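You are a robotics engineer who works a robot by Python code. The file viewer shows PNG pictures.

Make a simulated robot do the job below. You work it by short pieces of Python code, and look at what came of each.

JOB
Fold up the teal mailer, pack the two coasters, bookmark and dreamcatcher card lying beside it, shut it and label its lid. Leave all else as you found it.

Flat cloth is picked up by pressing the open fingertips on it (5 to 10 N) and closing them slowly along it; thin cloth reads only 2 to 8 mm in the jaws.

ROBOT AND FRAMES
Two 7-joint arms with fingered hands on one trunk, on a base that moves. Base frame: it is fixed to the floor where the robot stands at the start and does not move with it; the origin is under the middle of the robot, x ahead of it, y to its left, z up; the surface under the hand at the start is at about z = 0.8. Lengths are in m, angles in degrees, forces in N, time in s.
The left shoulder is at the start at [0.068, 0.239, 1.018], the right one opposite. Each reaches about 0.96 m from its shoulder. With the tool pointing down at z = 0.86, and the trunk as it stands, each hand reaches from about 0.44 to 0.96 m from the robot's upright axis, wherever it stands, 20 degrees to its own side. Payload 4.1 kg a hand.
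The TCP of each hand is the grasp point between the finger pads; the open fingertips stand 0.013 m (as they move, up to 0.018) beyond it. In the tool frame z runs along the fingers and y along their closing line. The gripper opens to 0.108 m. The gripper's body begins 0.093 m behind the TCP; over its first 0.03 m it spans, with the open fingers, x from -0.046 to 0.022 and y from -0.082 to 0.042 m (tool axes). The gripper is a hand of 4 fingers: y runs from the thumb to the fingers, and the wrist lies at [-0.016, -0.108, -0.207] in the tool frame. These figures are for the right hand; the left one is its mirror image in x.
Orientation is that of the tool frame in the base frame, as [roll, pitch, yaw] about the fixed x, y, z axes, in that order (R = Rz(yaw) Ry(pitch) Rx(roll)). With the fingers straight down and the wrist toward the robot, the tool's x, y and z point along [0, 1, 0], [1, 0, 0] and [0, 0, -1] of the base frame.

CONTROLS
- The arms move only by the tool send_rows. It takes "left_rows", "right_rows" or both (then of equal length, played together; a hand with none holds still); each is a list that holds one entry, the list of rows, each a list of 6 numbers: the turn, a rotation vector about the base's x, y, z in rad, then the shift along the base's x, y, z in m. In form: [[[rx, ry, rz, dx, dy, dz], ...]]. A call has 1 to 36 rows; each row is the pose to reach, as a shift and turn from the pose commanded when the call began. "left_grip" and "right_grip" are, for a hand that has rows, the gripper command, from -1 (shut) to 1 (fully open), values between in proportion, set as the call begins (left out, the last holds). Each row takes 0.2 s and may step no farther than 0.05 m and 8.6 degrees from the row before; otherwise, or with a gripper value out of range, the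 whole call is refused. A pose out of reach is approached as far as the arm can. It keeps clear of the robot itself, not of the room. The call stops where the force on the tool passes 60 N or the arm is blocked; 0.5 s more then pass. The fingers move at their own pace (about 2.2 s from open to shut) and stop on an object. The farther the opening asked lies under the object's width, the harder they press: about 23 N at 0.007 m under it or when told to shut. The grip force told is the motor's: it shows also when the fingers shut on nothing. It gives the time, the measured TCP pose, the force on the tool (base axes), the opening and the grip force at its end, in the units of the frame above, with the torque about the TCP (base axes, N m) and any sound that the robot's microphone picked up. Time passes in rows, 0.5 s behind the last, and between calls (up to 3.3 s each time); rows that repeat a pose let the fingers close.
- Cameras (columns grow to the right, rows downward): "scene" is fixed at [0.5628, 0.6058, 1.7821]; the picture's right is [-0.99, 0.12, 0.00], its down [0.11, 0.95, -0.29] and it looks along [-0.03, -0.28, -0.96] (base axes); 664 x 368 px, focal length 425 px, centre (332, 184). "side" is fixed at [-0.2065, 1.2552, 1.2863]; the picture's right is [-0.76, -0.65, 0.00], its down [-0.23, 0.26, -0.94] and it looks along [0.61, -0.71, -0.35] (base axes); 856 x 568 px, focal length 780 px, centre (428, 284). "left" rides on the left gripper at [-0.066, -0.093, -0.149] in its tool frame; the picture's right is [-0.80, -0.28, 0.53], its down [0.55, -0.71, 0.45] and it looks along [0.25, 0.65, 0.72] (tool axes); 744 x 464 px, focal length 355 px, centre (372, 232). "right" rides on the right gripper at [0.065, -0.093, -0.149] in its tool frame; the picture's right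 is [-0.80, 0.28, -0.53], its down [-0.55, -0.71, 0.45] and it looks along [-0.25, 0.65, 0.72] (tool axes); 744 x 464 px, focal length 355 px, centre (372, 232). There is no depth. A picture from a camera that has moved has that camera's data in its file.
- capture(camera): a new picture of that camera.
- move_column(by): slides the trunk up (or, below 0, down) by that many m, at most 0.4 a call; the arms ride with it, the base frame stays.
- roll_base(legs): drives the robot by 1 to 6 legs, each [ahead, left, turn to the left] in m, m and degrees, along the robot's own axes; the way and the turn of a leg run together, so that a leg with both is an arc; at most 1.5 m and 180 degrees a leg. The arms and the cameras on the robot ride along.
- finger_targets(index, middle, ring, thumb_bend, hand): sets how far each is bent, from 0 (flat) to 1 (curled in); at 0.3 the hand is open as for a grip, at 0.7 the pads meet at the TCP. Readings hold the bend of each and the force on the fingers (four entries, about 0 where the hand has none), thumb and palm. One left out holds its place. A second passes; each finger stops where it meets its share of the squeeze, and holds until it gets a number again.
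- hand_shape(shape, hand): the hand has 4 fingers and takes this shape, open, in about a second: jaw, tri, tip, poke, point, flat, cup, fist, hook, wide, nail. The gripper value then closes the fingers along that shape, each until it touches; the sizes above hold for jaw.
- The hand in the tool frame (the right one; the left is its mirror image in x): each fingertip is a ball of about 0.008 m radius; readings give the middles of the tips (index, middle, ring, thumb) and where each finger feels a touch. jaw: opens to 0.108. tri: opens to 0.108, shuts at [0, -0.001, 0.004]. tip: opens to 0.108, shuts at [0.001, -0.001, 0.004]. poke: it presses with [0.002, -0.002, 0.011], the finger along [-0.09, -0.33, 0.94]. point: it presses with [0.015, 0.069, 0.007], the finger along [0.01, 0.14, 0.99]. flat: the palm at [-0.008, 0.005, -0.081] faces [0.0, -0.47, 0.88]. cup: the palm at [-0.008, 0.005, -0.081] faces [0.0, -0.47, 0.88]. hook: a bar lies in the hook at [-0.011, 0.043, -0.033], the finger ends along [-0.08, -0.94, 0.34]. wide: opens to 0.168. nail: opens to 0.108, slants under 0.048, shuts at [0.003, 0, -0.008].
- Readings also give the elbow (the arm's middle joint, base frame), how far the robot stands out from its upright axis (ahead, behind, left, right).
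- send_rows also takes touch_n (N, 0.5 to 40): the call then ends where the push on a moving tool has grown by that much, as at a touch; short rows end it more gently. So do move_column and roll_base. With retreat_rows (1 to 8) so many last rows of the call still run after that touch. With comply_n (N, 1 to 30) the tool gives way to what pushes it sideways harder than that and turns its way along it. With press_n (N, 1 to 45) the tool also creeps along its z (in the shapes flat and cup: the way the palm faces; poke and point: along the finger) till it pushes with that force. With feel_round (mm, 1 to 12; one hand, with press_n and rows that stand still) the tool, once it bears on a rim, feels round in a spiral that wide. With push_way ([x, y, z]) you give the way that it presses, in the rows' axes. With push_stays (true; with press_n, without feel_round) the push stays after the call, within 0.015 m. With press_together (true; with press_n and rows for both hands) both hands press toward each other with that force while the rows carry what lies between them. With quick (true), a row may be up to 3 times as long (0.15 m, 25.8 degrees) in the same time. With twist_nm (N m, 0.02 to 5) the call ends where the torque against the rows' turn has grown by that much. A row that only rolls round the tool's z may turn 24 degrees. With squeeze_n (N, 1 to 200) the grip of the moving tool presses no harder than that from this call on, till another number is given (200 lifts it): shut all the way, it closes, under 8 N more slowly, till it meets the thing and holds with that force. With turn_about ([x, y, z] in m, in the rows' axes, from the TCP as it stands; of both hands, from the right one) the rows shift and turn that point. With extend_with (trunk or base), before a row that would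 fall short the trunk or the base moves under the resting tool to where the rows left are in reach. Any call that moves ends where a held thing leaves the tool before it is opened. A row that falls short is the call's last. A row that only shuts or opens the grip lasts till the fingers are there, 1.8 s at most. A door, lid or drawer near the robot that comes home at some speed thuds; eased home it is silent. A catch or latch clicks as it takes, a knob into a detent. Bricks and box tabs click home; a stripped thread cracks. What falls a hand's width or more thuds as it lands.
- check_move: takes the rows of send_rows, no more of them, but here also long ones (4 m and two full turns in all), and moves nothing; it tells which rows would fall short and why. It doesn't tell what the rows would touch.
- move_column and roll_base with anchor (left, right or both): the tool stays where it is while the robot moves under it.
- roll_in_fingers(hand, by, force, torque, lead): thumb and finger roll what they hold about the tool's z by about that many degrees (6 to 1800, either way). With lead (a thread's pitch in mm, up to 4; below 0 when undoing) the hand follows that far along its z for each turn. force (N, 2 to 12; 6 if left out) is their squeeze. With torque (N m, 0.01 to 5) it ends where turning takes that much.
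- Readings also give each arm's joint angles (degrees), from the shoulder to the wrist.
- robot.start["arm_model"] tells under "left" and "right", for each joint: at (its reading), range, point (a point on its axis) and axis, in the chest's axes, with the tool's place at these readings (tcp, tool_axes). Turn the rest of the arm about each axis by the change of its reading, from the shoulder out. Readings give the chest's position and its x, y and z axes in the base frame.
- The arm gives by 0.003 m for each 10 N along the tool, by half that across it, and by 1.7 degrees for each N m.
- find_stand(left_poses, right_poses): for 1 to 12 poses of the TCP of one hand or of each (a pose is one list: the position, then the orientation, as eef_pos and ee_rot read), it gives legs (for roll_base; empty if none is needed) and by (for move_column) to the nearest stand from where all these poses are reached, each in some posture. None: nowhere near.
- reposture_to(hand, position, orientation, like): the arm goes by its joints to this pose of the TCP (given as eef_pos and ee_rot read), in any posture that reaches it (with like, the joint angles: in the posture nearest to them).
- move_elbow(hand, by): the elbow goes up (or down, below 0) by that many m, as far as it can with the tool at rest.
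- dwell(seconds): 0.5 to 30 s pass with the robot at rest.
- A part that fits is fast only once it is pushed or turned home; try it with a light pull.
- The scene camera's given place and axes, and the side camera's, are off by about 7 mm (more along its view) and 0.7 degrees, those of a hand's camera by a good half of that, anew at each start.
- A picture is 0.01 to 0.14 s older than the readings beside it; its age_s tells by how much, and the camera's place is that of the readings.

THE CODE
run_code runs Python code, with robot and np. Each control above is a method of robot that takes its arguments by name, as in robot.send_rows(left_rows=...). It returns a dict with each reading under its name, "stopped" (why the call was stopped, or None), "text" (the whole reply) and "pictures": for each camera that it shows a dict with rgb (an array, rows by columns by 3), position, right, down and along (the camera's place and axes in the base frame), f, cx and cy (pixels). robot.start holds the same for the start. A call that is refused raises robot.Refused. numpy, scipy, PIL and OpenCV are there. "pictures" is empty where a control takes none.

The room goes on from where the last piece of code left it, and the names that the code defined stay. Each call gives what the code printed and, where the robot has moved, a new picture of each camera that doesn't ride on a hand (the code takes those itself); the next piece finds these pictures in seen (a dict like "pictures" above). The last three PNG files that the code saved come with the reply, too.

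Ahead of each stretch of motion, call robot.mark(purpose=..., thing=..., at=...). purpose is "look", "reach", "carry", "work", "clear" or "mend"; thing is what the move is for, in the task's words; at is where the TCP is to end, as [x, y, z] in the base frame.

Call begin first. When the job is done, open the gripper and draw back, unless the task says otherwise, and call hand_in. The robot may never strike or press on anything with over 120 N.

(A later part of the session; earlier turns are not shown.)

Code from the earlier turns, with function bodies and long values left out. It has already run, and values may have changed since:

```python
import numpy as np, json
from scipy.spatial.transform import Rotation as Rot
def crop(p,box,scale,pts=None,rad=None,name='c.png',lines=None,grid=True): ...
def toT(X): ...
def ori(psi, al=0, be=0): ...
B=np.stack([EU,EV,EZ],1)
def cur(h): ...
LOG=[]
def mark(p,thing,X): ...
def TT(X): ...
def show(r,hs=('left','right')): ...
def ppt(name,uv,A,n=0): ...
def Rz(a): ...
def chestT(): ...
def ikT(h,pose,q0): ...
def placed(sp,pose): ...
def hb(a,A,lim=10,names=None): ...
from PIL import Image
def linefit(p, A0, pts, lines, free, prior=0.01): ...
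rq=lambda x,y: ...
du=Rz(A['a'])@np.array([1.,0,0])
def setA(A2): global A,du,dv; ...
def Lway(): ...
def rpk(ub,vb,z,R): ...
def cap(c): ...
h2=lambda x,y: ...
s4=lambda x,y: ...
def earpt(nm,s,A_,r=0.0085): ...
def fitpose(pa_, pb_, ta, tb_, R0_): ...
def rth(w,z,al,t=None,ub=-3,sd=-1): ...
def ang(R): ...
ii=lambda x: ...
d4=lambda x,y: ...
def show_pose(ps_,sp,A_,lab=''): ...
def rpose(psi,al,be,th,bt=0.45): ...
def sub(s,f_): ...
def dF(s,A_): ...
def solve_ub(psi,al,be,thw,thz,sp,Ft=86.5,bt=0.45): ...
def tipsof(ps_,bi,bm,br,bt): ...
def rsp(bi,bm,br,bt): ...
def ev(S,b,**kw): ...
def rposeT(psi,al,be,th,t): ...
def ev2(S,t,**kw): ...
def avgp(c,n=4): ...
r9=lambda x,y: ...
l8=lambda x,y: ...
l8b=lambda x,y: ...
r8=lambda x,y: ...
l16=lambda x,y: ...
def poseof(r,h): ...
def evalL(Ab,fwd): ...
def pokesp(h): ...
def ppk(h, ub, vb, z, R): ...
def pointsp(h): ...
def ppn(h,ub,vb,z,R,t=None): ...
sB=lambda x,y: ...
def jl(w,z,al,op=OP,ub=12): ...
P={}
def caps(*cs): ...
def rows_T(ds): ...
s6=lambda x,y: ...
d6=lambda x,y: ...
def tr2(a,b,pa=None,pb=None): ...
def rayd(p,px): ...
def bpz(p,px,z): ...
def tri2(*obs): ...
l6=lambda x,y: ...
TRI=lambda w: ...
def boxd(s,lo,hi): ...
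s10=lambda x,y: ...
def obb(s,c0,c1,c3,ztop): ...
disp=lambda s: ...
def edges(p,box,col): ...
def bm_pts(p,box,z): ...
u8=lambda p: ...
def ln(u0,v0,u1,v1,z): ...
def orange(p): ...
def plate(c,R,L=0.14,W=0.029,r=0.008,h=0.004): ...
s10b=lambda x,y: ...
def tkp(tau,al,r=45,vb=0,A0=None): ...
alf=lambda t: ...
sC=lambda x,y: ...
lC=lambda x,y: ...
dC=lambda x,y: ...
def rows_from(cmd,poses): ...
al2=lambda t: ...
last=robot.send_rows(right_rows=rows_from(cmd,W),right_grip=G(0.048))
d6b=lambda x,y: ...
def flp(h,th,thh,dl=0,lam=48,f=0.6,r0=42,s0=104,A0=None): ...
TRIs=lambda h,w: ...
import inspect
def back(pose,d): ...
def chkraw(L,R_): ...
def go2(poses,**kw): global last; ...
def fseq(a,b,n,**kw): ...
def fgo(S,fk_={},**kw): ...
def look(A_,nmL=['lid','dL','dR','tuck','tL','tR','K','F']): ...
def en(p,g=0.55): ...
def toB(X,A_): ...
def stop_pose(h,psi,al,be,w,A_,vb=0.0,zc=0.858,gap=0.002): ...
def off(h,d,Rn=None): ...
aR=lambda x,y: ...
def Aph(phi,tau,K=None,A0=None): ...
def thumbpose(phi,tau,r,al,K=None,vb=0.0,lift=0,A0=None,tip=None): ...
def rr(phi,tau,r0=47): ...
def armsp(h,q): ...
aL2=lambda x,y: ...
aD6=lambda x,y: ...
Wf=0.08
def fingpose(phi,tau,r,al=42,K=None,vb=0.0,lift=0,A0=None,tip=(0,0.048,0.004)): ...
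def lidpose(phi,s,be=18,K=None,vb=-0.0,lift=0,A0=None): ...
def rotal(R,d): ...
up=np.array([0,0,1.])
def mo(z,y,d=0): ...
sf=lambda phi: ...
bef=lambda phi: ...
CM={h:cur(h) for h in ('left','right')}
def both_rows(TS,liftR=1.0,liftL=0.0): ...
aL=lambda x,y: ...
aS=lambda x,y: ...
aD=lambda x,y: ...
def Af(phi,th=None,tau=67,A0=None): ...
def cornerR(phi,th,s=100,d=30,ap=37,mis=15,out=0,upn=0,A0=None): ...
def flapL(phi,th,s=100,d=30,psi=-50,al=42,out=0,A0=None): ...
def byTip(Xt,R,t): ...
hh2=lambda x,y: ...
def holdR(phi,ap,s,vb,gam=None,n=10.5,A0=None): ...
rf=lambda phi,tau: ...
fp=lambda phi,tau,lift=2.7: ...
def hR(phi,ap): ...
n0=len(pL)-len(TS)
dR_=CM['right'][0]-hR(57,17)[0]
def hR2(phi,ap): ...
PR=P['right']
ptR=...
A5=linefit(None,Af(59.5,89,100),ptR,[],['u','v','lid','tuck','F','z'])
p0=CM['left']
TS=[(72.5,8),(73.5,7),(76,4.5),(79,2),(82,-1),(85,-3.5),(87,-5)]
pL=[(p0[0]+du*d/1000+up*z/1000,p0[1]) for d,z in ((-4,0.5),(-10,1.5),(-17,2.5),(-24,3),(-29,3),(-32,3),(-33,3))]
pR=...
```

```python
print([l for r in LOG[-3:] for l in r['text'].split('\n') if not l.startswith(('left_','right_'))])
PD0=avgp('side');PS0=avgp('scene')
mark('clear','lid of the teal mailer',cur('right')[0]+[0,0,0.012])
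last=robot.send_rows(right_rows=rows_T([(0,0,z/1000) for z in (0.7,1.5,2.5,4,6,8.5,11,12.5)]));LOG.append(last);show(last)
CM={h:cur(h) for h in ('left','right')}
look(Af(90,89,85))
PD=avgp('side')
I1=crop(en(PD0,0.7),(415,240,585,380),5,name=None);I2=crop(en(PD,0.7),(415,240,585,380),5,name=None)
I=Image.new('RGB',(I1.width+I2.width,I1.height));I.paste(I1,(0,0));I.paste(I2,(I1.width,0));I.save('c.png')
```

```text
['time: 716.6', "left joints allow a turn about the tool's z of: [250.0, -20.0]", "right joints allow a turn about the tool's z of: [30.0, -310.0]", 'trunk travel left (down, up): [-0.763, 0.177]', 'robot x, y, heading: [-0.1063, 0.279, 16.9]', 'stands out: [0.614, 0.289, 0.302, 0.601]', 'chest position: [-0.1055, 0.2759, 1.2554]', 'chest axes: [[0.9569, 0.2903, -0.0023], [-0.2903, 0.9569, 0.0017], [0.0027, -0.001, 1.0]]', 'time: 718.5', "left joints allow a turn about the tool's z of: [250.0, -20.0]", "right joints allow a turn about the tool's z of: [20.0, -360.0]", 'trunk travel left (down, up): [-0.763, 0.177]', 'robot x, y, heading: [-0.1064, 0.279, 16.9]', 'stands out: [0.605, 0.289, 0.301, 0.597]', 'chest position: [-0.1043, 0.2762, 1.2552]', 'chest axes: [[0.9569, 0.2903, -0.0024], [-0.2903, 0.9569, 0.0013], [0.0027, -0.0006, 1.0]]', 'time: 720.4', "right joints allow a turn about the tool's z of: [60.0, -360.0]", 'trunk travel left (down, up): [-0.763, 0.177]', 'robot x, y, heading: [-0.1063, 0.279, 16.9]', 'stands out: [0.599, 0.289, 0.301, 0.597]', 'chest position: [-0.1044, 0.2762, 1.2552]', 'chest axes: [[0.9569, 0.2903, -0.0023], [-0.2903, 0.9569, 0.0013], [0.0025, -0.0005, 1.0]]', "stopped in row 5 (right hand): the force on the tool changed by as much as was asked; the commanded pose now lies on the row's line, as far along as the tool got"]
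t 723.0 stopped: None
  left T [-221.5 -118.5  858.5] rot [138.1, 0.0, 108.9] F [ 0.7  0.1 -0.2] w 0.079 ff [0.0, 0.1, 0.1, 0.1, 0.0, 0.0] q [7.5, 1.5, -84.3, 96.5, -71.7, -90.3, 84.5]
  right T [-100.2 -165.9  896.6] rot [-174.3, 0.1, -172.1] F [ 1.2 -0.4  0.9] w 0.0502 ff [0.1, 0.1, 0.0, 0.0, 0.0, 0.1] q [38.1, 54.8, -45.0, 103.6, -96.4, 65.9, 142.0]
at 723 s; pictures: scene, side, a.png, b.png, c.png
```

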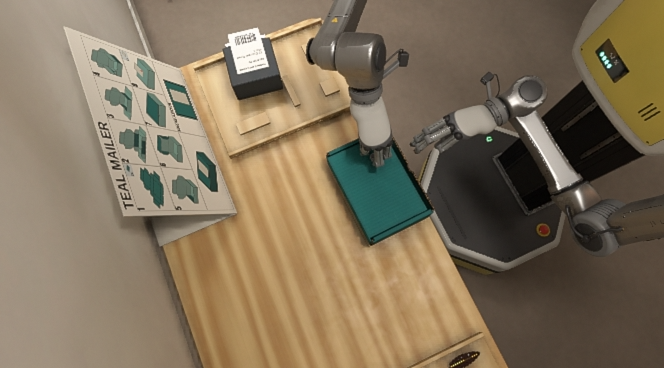

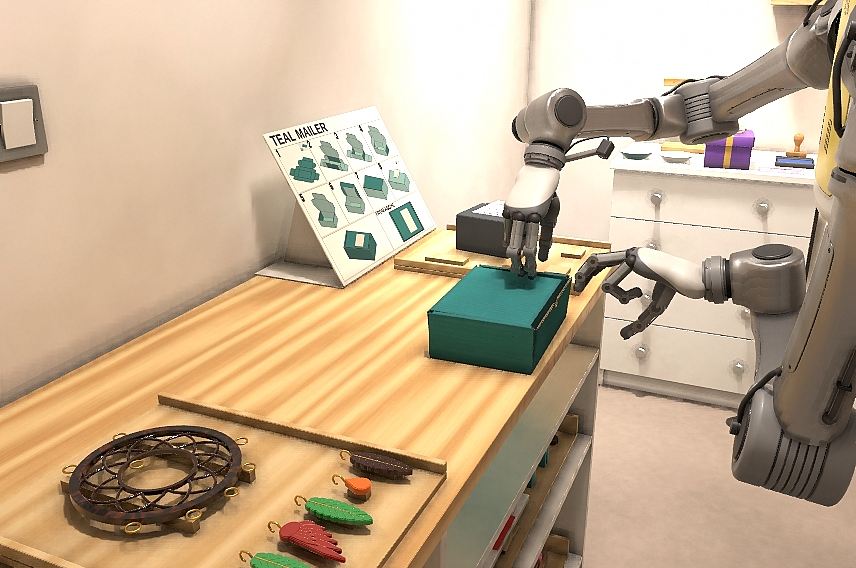

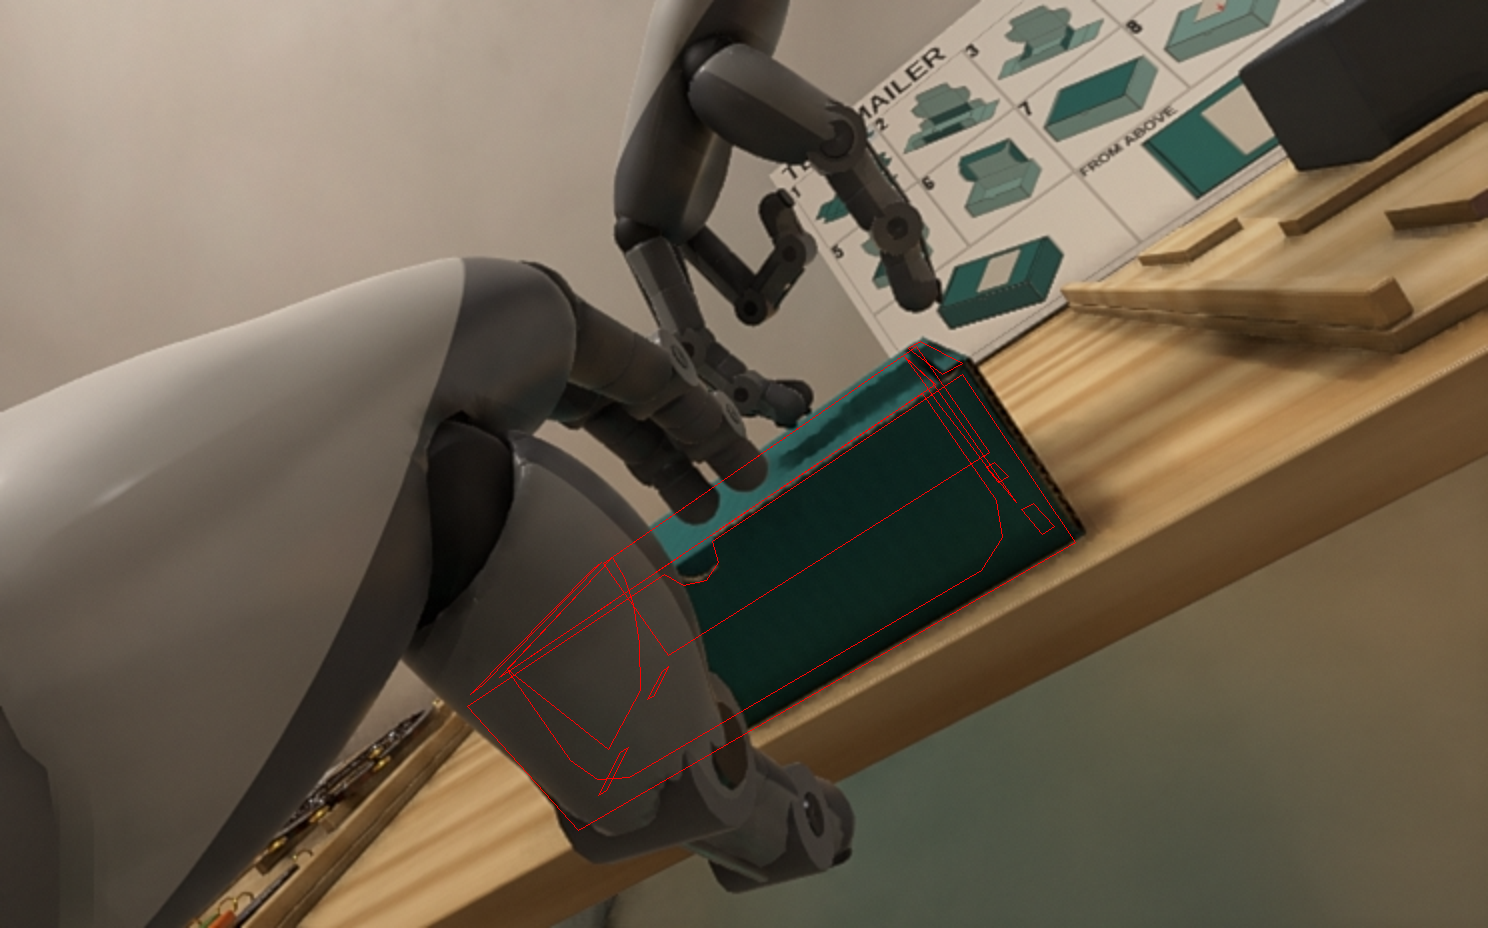

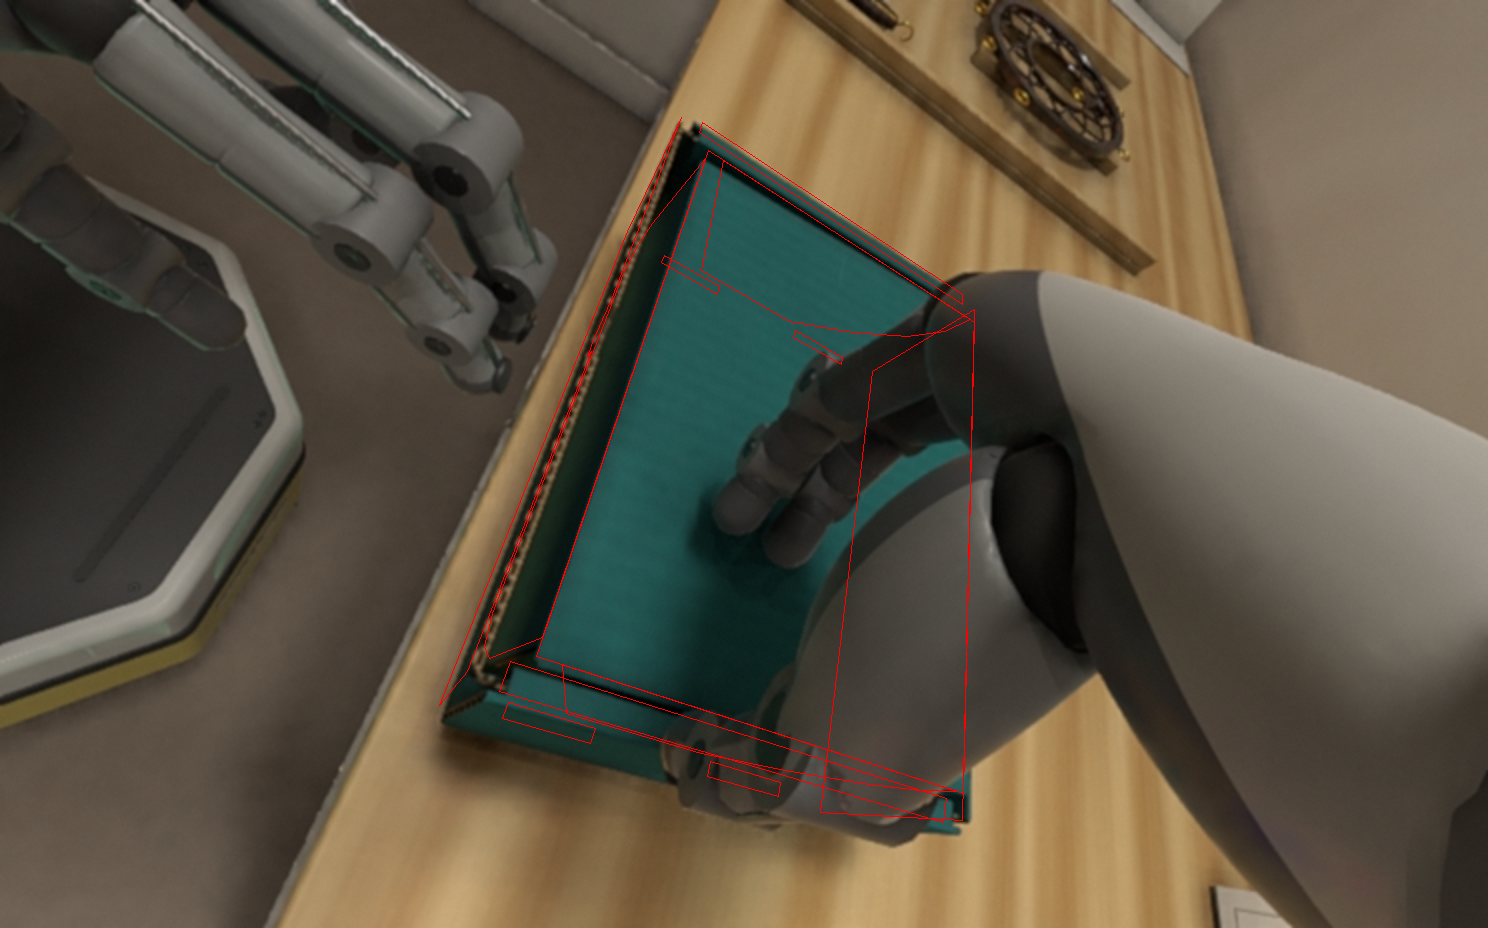

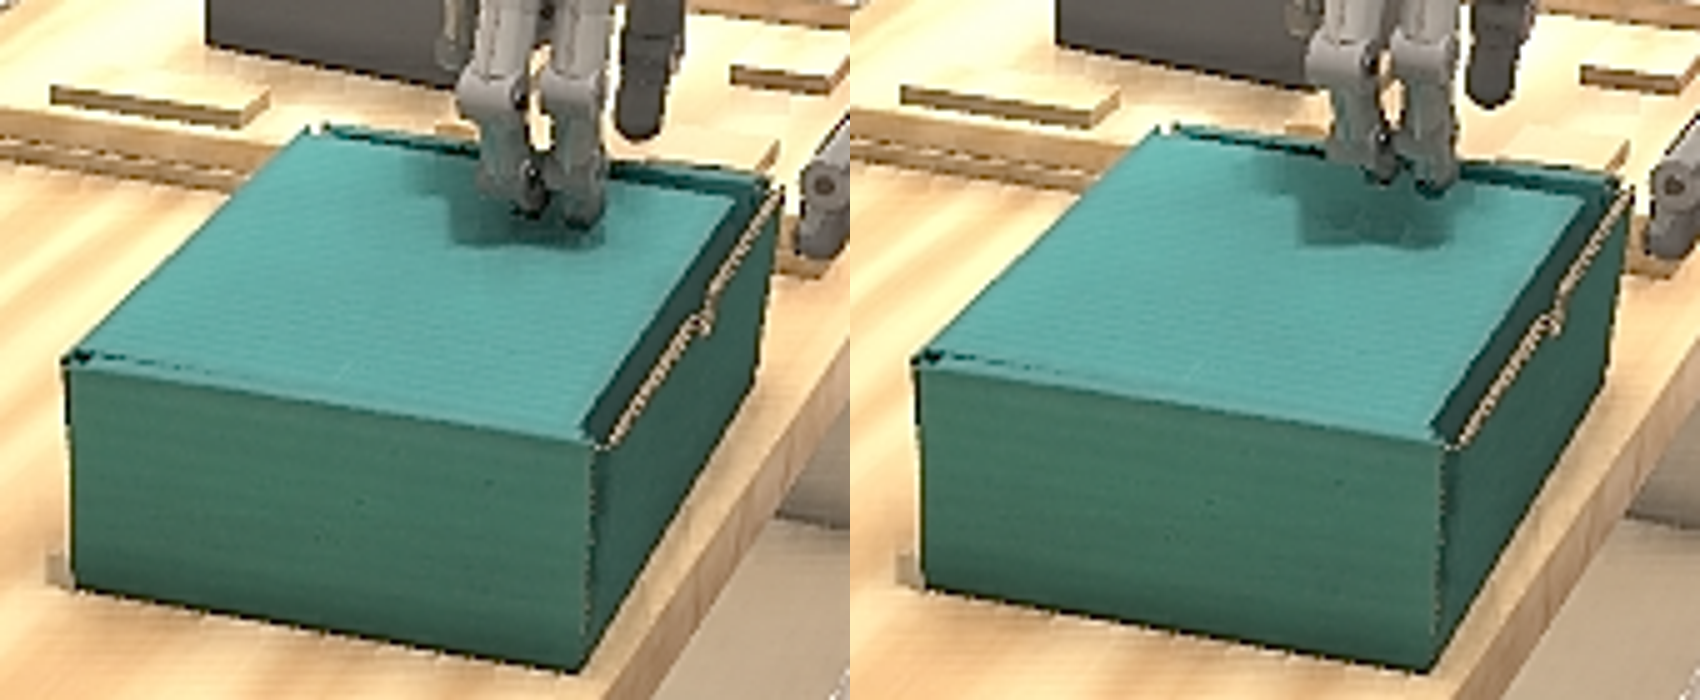

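```python
PS=avgp('scene',8);PD=avgp('side',6)
crop(en(PS,0.7),(205,10,345,125),9,name='a.png')
for px in ((183,67),(250,43),(312,19),(322,19),(330,27),(365,95)):
    print(px,(bpz(PS,px,0.8)*1000).round())
crop(en(PD,0.9),(440,180,560,270),10,name='b.png')
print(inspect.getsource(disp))
for r in LOG:
    for h in ('left','right'):
        if r.get(h+'_gripper_width',1)<0.004 and r[h+'_shape']!='tri' and r[h+'_gripper_force']>3:
            print(r['time'],h,r[h+'_shape'],r[h+'_gripper_width'],r[h+'_gripper_force'],r[h+'_finger forces'],[np.round(np.array(t)*1000,1).tolist() for t in r[h+'_fingertips']])
```

```text
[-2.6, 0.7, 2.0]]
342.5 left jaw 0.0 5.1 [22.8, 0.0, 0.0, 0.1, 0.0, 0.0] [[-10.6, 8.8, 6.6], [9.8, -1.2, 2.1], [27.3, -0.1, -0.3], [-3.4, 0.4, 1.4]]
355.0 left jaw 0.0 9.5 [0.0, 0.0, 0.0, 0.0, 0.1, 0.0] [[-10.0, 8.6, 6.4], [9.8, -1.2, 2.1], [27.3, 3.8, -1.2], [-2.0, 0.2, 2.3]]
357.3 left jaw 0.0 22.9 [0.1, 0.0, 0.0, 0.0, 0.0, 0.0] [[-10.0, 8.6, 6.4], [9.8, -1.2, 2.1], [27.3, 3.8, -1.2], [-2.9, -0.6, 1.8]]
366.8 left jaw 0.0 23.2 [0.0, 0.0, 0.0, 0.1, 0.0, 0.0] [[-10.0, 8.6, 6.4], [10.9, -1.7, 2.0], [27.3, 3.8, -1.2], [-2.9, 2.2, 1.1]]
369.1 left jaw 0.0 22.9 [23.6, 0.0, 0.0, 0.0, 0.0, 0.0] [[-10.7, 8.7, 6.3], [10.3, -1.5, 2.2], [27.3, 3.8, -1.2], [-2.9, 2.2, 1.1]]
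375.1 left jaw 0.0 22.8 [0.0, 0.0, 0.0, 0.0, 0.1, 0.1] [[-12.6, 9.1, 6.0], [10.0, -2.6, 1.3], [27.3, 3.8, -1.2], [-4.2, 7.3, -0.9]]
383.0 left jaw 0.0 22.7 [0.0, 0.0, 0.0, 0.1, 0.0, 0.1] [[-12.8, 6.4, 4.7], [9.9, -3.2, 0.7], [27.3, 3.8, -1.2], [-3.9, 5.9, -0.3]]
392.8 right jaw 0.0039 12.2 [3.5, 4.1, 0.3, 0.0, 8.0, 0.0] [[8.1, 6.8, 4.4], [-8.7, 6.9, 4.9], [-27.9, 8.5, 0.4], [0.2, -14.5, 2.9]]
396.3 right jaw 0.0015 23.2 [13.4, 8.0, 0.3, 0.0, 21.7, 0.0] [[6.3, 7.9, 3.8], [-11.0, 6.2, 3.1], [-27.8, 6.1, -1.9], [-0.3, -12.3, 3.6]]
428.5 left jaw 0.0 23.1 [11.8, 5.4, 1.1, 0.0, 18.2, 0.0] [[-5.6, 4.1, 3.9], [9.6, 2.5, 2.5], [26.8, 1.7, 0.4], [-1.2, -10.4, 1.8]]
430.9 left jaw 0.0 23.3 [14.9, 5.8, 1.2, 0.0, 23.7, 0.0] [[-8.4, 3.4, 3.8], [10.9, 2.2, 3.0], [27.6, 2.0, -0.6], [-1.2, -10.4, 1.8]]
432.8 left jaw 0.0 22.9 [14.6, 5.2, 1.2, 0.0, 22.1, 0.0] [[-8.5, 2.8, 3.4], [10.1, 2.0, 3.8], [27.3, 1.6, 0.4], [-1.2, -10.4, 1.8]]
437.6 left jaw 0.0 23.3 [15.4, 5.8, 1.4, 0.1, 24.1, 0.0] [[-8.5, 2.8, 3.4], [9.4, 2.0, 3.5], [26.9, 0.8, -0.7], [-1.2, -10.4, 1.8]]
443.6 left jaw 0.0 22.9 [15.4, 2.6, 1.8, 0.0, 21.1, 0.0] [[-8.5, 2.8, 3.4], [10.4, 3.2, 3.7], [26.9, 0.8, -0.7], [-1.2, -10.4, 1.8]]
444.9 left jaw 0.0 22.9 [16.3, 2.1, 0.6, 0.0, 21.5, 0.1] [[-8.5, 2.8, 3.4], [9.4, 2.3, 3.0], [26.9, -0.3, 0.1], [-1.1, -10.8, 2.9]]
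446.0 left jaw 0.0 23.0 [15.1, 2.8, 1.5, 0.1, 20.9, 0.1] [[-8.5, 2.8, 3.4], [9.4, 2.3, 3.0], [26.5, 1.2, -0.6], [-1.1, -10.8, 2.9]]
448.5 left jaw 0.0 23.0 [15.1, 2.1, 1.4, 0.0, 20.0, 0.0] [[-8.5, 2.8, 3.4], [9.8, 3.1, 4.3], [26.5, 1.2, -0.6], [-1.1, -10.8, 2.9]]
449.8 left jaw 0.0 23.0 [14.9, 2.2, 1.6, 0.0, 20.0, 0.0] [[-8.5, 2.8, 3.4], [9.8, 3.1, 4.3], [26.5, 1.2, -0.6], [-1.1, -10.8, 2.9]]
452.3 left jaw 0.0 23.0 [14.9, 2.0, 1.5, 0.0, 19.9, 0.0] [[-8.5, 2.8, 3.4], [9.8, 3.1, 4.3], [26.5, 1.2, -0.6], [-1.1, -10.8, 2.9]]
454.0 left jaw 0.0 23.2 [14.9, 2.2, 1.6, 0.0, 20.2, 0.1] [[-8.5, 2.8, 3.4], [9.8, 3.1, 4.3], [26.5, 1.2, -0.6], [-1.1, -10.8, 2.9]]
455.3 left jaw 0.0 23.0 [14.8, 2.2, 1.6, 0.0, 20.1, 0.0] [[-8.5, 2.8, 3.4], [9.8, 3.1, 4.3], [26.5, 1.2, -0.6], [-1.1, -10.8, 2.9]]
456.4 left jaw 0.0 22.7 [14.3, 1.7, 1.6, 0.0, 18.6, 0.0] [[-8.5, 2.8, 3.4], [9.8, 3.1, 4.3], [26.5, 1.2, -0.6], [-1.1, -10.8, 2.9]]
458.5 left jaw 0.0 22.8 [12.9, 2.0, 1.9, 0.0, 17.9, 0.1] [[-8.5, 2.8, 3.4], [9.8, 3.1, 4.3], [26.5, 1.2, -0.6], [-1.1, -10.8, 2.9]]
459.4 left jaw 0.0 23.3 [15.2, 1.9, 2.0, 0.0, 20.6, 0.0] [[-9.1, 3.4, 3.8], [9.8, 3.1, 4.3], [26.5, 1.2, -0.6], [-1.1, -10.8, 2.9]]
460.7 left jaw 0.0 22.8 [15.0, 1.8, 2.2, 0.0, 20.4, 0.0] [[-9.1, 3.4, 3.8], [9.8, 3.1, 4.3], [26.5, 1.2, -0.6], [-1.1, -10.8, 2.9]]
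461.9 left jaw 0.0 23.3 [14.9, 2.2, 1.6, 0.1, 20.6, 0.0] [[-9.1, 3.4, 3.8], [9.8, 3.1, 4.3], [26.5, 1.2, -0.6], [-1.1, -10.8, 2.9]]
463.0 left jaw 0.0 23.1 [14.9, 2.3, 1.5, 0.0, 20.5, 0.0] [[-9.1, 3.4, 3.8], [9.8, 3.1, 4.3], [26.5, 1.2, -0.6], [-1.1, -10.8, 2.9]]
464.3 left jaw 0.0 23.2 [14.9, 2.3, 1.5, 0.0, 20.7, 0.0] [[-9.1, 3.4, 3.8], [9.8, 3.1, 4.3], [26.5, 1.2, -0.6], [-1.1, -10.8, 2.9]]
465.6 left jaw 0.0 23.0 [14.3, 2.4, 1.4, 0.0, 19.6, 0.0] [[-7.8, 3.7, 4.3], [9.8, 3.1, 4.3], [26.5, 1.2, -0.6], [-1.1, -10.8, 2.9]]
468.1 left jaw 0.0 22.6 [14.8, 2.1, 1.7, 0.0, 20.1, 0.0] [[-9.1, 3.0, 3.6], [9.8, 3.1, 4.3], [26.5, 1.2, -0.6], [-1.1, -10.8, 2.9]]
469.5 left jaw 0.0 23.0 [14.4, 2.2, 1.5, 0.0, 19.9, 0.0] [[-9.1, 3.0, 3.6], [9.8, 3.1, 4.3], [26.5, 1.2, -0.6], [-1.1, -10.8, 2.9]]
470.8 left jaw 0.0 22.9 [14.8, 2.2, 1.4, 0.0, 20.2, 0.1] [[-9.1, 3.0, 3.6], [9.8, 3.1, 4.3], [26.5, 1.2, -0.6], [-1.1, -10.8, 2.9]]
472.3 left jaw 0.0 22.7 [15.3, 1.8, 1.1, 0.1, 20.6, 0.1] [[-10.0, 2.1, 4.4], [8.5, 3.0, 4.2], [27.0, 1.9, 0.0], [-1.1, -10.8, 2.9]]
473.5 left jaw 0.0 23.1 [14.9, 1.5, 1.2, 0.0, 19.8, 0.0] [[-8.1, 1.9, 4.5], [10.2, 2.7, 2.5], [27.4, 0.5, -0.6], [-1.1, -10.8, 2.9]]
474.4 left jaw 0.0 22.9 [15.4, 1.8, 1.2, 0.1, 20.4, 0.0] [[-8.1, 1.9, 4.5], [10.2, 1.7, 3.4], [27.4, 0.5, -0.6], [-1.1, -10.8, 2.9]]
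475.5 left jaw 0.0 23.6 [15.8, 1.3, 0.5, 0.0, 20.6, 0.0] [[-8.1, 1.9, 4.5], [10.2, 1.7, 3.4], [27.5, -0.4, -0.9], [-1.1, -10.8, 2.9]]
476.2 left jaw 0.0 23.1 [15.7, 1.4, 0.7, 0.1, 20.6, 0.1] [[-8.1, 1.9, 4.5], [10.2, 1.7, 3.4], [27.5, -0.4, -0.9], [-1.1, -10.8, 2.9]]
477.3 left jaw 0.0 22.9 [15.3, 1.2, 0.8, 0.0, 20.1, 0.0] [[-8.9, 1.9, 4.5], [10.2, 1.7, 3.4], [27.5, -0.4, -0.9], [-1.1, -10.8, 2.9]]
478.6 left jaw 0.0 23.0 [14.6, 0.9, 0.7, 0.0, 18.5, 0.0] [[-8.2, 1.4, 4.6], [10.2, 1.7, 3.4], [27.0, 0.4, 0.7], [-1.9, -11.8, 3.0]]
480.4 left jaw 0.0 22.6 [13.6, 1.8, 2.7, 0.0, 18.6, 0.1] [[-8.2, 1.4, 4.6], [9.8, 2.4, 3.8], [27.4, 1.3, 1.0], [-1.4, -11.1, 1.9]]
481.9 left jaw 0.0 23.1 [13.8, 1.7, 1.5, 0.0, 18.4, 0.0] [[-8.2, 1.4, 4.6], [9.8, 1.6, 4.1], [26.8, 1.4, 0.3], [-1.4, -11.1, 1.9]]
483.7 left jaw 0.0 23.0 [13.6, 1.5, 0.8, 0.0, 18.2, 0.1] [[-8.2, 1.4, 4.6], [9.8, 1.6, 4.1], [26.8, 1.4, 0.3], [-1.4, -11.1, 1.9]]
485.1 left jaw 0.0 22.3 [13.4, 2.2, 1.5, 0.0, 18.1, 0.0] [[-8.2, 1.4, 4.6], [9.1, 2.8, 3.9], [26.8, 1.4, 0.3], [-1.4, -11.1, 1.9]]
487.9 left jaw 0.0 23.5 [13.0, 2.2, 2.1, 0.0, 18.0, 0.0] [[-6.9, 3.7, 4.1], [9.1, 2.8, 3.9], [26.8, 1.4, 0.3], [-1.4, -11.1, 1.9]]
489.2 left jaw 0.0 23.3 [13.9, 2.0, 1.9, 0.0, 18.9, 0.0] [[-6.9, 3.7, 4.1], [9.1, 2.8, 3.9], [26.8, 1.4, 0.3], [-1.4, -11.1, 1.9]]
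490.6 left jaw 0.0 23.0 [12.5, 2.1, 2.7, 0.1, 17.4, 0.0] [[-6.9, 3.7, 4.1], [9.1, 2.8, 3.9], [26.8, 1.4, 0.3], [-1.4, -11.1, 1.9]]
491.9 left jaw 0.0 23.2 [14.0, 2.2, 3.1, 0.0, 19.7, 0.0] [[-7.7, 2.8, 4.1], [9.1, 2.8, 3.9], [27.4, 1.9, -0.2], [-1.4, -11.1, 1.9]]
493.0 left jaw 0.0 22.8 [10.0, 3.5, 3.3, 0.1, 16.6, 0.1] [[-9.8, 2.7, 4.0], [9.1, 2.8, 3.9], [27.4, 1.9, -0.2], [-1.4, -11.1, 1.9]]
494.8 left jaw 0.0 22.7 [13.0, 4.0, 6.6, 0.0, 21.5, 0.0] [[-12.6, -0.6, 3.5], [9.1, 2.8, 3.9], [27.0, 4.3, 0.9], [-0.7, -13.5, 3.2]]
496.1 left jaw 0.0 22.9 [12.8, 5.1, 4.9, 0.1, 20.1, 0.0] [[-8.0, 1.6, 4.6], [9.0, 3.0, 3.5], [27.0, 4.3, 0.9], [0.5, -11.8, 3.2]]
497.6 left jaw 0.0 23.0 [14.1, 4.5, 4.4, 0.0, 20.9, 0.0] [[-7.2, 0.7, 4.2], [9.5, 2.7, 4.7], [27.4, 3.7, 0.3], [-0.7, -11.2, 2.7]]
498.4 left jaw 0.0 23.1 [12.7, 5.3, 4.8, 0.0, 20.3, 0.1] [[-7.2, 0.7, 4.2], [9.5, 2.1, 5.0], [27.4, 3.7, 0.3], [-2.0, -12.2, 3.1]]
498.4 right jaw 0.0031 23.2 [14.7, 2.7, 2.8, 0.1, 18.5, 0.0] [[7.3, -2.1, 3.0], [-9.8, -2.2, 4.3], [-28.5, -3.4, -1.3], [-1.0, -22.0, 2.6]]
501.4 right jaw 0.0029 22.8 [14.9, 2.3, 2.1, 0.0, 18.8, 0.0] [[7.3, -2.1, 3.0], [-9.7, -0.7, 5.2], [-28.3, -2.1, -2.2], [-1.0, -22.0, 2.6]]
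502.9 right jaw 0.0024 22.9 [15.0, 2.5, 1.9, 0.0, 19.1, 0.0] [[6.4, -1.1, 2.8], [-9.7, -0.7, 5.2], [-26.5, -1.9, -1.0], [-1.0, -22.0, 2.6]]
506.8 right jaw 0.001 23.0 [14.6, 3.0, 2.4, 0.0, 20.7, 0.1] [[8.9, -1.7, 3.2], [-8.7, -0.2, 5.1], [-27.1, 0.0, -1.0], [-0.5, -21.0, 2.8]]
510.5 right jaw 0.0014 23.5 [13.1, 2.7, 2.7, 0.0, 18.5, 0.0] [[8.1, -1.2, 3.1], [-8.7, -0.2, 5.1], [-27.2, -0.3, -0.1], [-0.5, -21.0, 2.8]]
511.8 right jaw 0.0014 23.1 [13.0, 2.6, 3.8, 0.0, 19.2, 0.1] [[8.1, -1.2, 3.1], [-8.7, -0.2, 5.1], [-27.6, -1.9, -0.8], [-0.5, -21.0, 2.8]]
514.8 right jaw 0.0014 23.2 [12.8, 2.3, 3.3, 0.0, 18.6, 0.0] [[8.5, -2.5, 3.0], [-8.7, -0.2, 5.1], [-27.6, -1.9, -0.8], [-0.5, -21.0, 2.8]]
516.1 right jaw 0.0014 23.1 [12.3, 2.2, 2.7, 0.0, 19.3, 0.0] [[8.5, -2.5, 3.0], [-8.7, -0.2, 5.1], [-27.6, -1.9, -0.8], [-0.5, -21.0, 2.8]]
at 723 s; pictures: a.png, b.png
```

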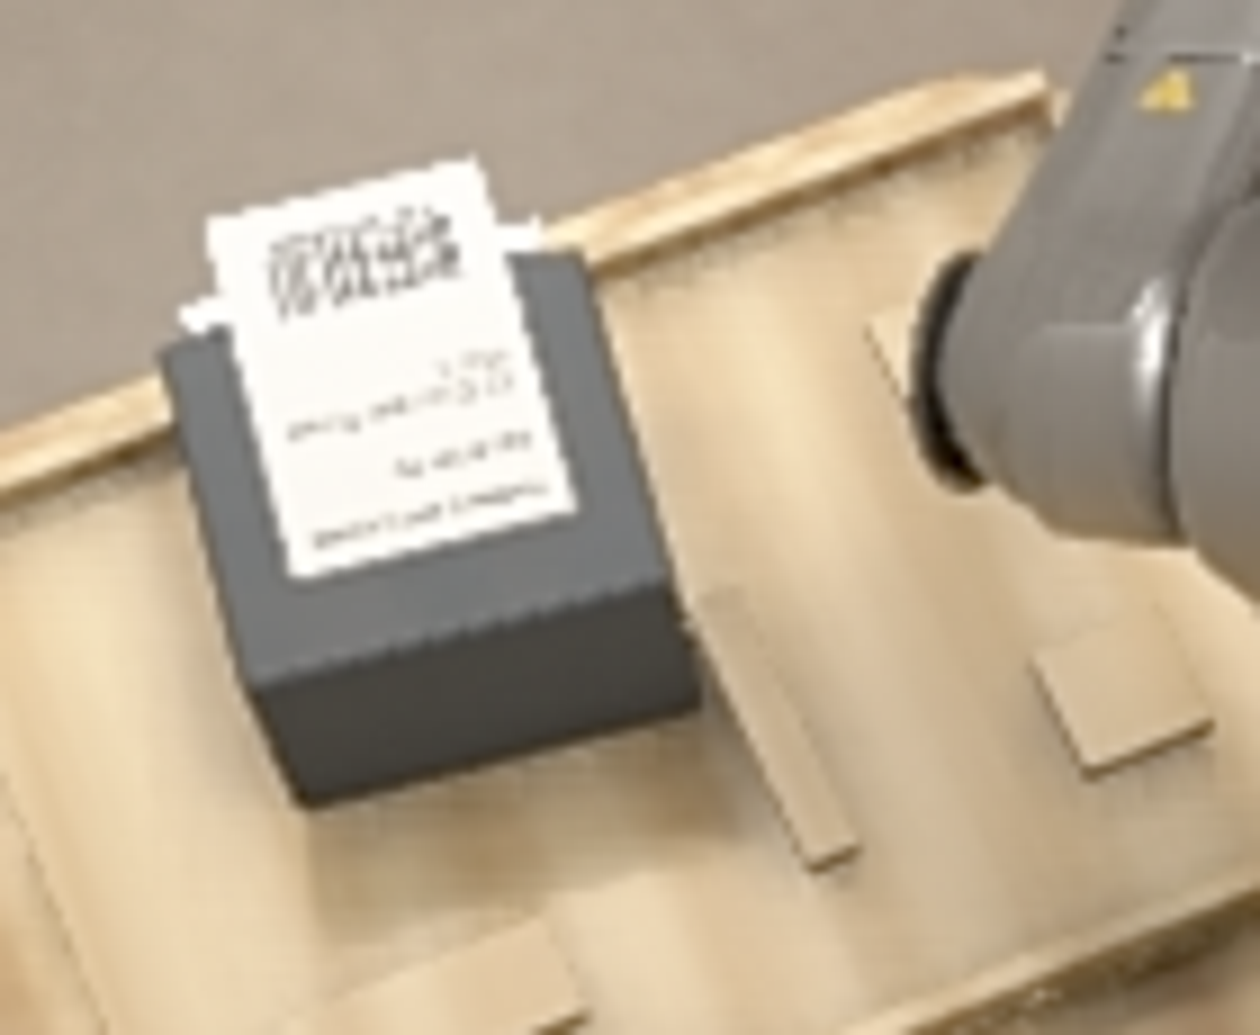

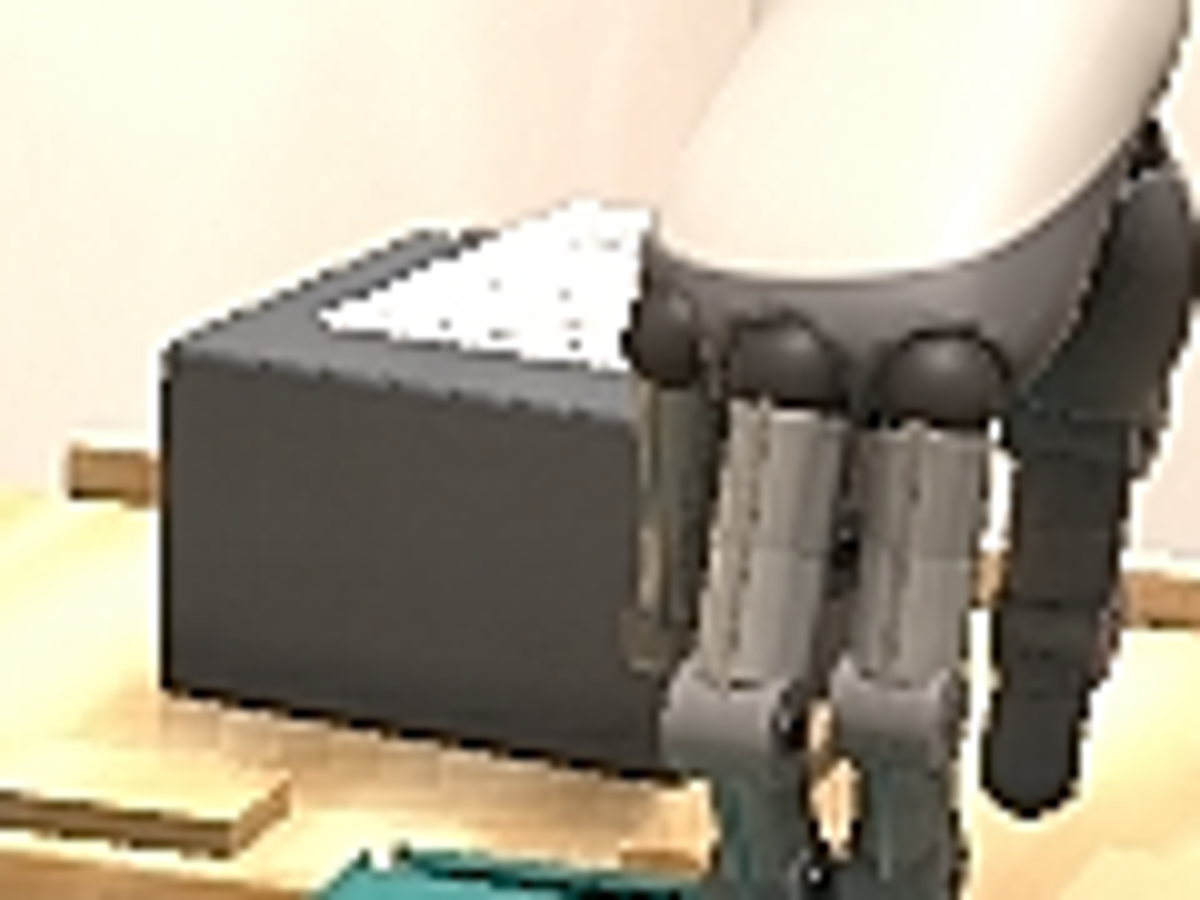

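```python
for px in ((183,67),(250,43),(312,19),(322,19),(330,27),(365,95)):
    print(px,(bpz(PS,px,0.8)*1000).round())
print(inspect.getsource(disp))
a9=lambda x,y:np.array([205+x/9,10+y/9]);b10=lambda x,y:np.array([440+x/10,180+y/10])
print('near-back corner',tri2((PS,a9(293,580)),(PD,b10(315,318))))
print('far-back corner',tri2((PS,a9(207,218)),(PD,b10(585,198))))
print('disp near-back',tri2((PS,a9(252,688)),(PD,b10(165,350))))
for nm_,px in (('nb',(293,580)),('nf',(578,510)),('fb',(207,218)),('ff',(474,157)),('bar b',(180,308)),('bar f',(538,220)),('disp fb',(160,353)),('disp ff',(585,248))):
    print(nm_,(bpz(PS,a9(*px),0.8825)*1000).round(1))
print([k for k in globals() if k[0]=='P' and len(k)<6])
```

```text
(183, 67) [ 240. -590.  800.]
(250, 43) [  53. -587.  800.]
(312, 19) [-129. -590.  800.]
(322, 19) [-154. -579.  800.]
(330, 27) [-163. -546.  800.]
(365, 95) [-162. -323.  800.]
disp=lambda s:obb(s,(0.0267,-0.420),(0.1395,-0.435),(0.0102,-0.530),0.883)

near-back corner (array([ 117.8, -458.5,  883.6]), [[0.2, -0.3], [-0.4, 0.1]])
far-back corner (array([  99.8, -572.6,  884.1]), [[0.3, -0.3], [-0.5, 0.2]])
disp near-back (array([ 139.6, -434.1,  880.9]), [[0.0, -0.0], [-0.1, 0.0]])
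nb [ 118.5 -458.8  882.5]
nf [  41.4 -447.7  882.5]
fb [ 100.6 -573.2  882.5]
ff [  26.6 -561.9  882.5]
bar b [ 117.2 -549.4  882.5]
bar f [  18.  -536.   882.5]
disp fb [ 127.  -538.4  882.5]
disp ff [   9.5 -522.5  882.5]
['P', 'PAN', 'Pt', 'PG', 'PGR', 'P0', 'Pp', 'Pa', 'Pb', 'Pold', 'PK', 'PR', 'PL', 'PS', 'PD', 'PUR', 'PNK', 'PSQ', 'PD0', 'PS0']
at 723 s; pictures: none, as the robot has not moved
```

```python
LE=np.array([0.0636,-0.5675,0.8835]);Lax=np.array([0.145,0.989,0]);Lax/=np.linalg.norm(Lax);Lpsi=np.degrees(np.arctan2(Lax[1],Lax[0]));print(Lpsi)
def pickpose(skew=12,al=84,inn=0.0095):
    R=Rz(Lpsi-skew)@ori(0,al);return (LE+Lax*inn-R@np.array([0,-0.001,0.0035]),R)
def ikS(h,pose,q0,dv_,dz,du_=0): return ikT(h,(pose[0]-[du_,dv_,dz],pose[1]),q0)
def torpy(p): return [float(x) for x in np.r_[TT(p[0]),Rot.from_matrix(B@p[1]).as_euler('xyz',degrees=True)]]
placeR=(np.array([-0.055,-0.102,0.915]),ori(-10,60));placeL=(np.array([0.02,-0.08,0.885]),ori(-55,12))
qR0=np.array(last['right_joint angles']);qL0=np.array([30,55,-70,100,-20,-20,100.])
for skew,dv_,dz in ((12,-0.24,-0.14),(12,-0.28,-0.12),(18,-0.2,-0.14),(18,-0.24,-0.10),(5,-0.3,-0.16),(25,-0.16,-0.14)):
    pp=pickpose(skew);pre=(pp[0]-pp[1][:,2]*0.04,pp[1])
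    o=[]
    for h,ps,q0 in (('right',pp,[20,50,-40,50,-30,80,100]),('right',pre,[20,50,-40,50,-30,80,100]),('right',placeR,[20,10,-50,110,-50,-80,80]),('left',placeL,qL0)):
        q,e,m,el=ikS(h,ps,np.array(q0,float),dv_,dz);c,C=chestT()
        o.append((q.round().astype(int).tolist(),round(e,3),round(m),((toT(c+C@el)+[0,dv_,dz])*1000).round().astype(int).tolist()))
    print(skew,dv_,dz);[print('    ',x) for x in o]
pp=pickpose(12);pre=(pp[0]-pp[1][:,2]*0.04,pp[1])
r=robot.find_stand(right_poses=[torpy(pp),torpy(pre),torpy(placeR)],left_poses=[torpy(placeL)]);print(r['text'] if isinstance(r,dict) else r)
for px in ((600,385),(790,415),(855,428)): print((bpz(PD,px,0.0)*1000).round())
```

```text
81.65913313706814
12 -0.24 -0.14
     ([29, 42, -31, 51, 1, 83, 63], np.float64(0.0), 32, [-320, -709, 876])
     ([29, 45, -32, 50, 3, 87, 63], np.float64(0.0), 28, [-328, -725, 886])
     ([26, -11, -63, 90, -76, -85, 72], np.float64(0.0), 12, [-361, -370, 785])
     ([95, 71, -120, 116, 31, -3, 62], np.float64(0.0), 27, [-259, 266, 1231])
12 -0.28 -0.12
     ([28, 38, -31, 53, -2, 80, 60], np.float64(0.0), 35, [-322, -731, 879])
     ([27, 42, -31, 53, 0, 84, 61], np.float64(0.0), 31, [-332, -750, 888])
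     ([29, -15, -66, 80, -76, -87, 78], np.float64(0.0), 8, [-354, -385, 819])
     ([87, 74, -115, 106, -12, 9, 99], np.float64(0.0), 32, [-276, 247, 1223])
18 -0.2 -0.14
     ([26, 43, -26, 52, 0, 81, 62], np.float64(0.0), 34, [-337, -680, 873])
     ([25, 46, -26, 51, 3, 85, 63], np.float64(0.0), 30, [-349, -697, 883])
     ([23, -7, -61, 97, -77, -81, 69], np.float64(0.0), 16, [-376, -358, 770])
     ([82, 69, -98, 121, 52, -19, 40], np.float64(0.0), 23, [-248, 309, 1179])
18 -0.24 -0.1
     ([26, 39, -28, 50, -1, 81, 57], np.float64(0.0), 34, [-336, -697, 894])
     ([24, 42, -28, 50, 1, 84, 58], np.float64(0.0), 31, [-349, -716, 901])
     ([24, -10, -64, 86, -79, -83, 78], np.float64(0.0), 13, [-375, -379, 816])
     ([86, 70, -114, 114, 24, -4, 64], np.float64(0.0), 30, [-253, 271, 1231])
5 -0.3 -0.16
     ([32, 40, -34, 55, -1, 82, 65], np.float64(0.0), 33, [-302, -754, 858])
     ([32, 43, -34, 53, 1, 85, 66], np.float64(0.0), 30, [-308, -772, 869])
     ([35, -17, -65, 80, -72, -91, 74], np.float64(0.0), 6, [-332, -383, 802])
     ([87, 79, -109, 103, -28, 18, 115], np.float64(0.0), 38, [-298, 241, 1191])
25 -0.16 -0.14
     ([23, 44, -20, 53, 0, 78, 61], np.float64(0.0), 37, [-357, -649, 868])
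     ([21, 47, -20, 53, 2, 81, 62], np.float64(0.0), 34, [-373, -666, 876])
     ([19, -3, -59, 103, -77, -78, 67], np.float64(0.0), 20, [-391, -346, 759])
     ([77, 64, -90, 120, 50, -26, 42], np.float64(0.0), 24, [-228, 333, 1150])
legs: [[0.075, -0.15, 0.0], [0.0, 0.0, 15.0]]
by: -0.4
[   22. -1547.     0.]
[ -596. -1582.     0.]
[ -785. -1574.     0.]
at 723 s; pictures: scene, side
```

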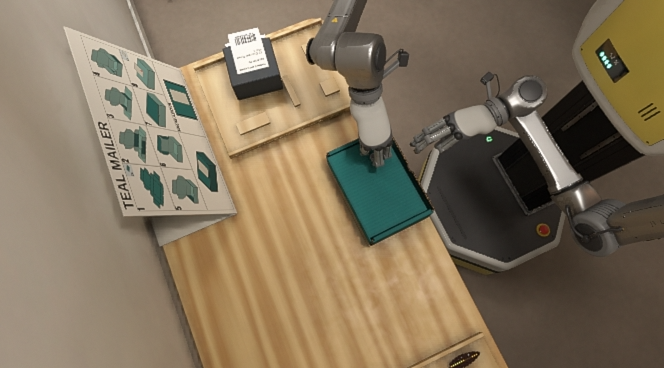

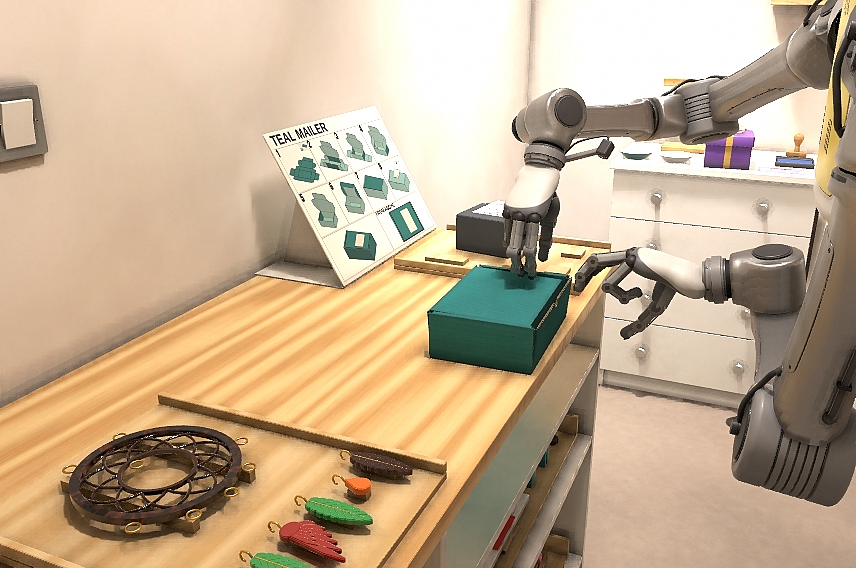

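```python
def placepose(pp,A_,tilt=25,vb=-0.02,gap=0.0,L=0.115,ub_far=None,zl=0.8705):
    # rigid label: frame at far edge middle
    Rl_=Rz(Lpsi);far=LE+Lax*L
    Rw=Rz(A_['a'])@Rot.from_euler('y',tilt,degrees=True).as_matrix()
    tf=np.array([A_['u'],A_['v'],zl+gap])+Rz(A_['a'])@np.array([(0.0075+L/2) if ub_far is None else ub_far,vb,0])
    M=Rw@Rl_.T
    return (tf+M@(pp[0]-far),M@pp[1])
Ab=dict(Af(91,89,80),u=-0.025)
for skew,al,dv_,dz in ((20,84,-0.18,-0.16),(25,84,-0.15,-0.15),(30,82,-0.10,-0.17),(36,82,-0.05,-0.17),(44,80,0,-0.15),(44,80,0,-0.2),(50,80,0,-0.12)):
    pp=pickpose(skew,al);pre=(pp[0]-pp[1][:,2]*0.035,pp[1]);pl_=placepose(pp,Ab)
    print(skew,al,dv_,dz,'place',(pl_[0]*1000).round(),ang(pl_[1]),hb(placed(TRIs('right',0.015),pl_),Ab,25,['lid','F','tL']))
    for h,ps,q0 in (('right',pp,[20,50,-40,50,-30,80,100]),('right',pre,[20,50,-40,50,-30,80,100]),('right',pl_,[20,10,-50,110,-50,-80,80])):
        q,e,m,el=ikS(h,ps,np.array(q0,float),dv_,dz);c,C=chestT()
        print('     ',q.round().astype(int).tolist(),round(e,3),round(m),((toT(c+C@el)+[0,dv_,dz])*1000).round().astype(int).tolist())
    s=placed(TRIs('right',0.03),pp)
    m_=(s[0][:,1]+s[1]>-0.59)&(s[0][:,0]+s[1]>-0.165);i=np.where(m_)[0][np.argmin((s[0][:,2]-s[1])[m_])]
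    print('      lowest over table',s[2][i],(s[0][i]*1000).round(),round((s[0][i,2]-s[1][i])*1000),'cam',(s[0][-1]*1000).round())
```

```text
20 84 -0.18 -0.16 place [ -57. -101.  918.] (-2, 59, -8) {'lid': (23, 't2'), 'F': (24, 't2')}
      [25, 45, -23, 54, 0, 79, 64] 0.0 36 [-346, -671, 858]
      [24, 48, -23, 54, 2, 82, 64] 0.0 33 [-357, -686, 866]
      [24, -10, -59, 97, -79, -85, 57] 0.0 13 [-372, -320, 757]
      lowest over table t2 [  53. -591.  850.] 840 cam [ -79. -681.  796.]
25 84 -0.15 -0.15 place [ -57. -101.  918.] (-3, 59, -10) {'lid': (22, 't2'), 'F': (24, 't2')}
      [23, 45, -20, 53, 0, 78, 62] 0.0 37 [-356, -644, 864]
      [21, 48, -20, 53, 2, 81, 63] 0.0 34 [-370, -659, 871]
      [21, -9, -57, 97, -83, -85, 56] 0.0 14 [-385, -298, 759]
      lowest over table t2 [  44. -599.  849.] 839 cam [ -89. -668.  796.]
30 82 -0.1 -0.17 place [ -57. -100.  918.] (-6, 58, -12) {'lid': (23, 't2')}
      [22, 48, -16, 53, 0, 75, 64] 0.0 40 [-369, -613, 857]
      [19, 51, -16, 53, 2, 78, 64] 0.0 37 [-384, -628, 865]
      [20, -8, -53, 103, -83, -86, 48] 0.0 15 [-388, -255, 736]
      lowest over table t2 [  39. -598.  851.] 840 cam [-100. -657.  803.]
36 82 -0.05 -0.17 place [ -57. -100.  918.] (-7, 58, -14) {'lid': (22, 't2')}
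      [21, 50, -14, 49, 1, 75, 62] 0.0 40 [-373, -570, 863]
      [19, 52, -13, 50, 3, 78, 63] 0.0 37 [-390, -584, 869]
      [17, -6, -49, 106, -86, -85, 45] 0.0 17 [-399, -221, 729]
      lowest over table t1 [  27. -602.  850.] 838 cam [-109. -639.  803.]
44 80 0 -0.15 place [ -56. -100.  918.] (-11, 57, -17) {'lid': (23, 't2')}
      [20, 50, -12, 44, 2, 74, 59] 0.0 41 [-378, -524, 883]
      [17, 52, -11, 46, 3, 75, 61] 0.0 40 [-401, -536, 887]
      [14, -5, -44, 105, -89, -85, 45] 0.0 18 [-414, -182, 742]
      lowest over table t1 [  21. -597.  853.] 841 cam [-121. -616.  809.]
44 80 0 -0.2 place [ -56. -100.  918.] (-11, 57, -17) {'lid': (23, 't2')}
      [18, 52, -7, 53, -1, 67, 64] 0.0 48 [-393, -536, 841]
      [14, 54, -5, 55, 0, 69, 65] 0.0 46 [-415, -549, 846]
      [20, -7, -43, 109, -87, -87, 37] 0.0 16 [-385, -168, 705]
      lowest over table t1 [  21. -597.  853.] 841 cam [-121. -616.  809.]
50 80 0 -0.12 place [ -56. -100.  917.] (-13, 58, -19) {'lid': (22, 't2')}
      [17, 46, -7, 47, -1, 69, 55] 0.0 45 [-394, -509, 887]
      [12, 48, -4, 51, 0, 69, 57] 0.0 46 [-421, -521, 889]
      [14, -6, -43, 97, -95, -88, 50] 0.0 17 [-420, -176, 771]
      lowest over table cam [-126. -596.  809.] 790 cam [-126. -596.  809.]
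at 723 s; pictures: none, as the robot has not moved
```

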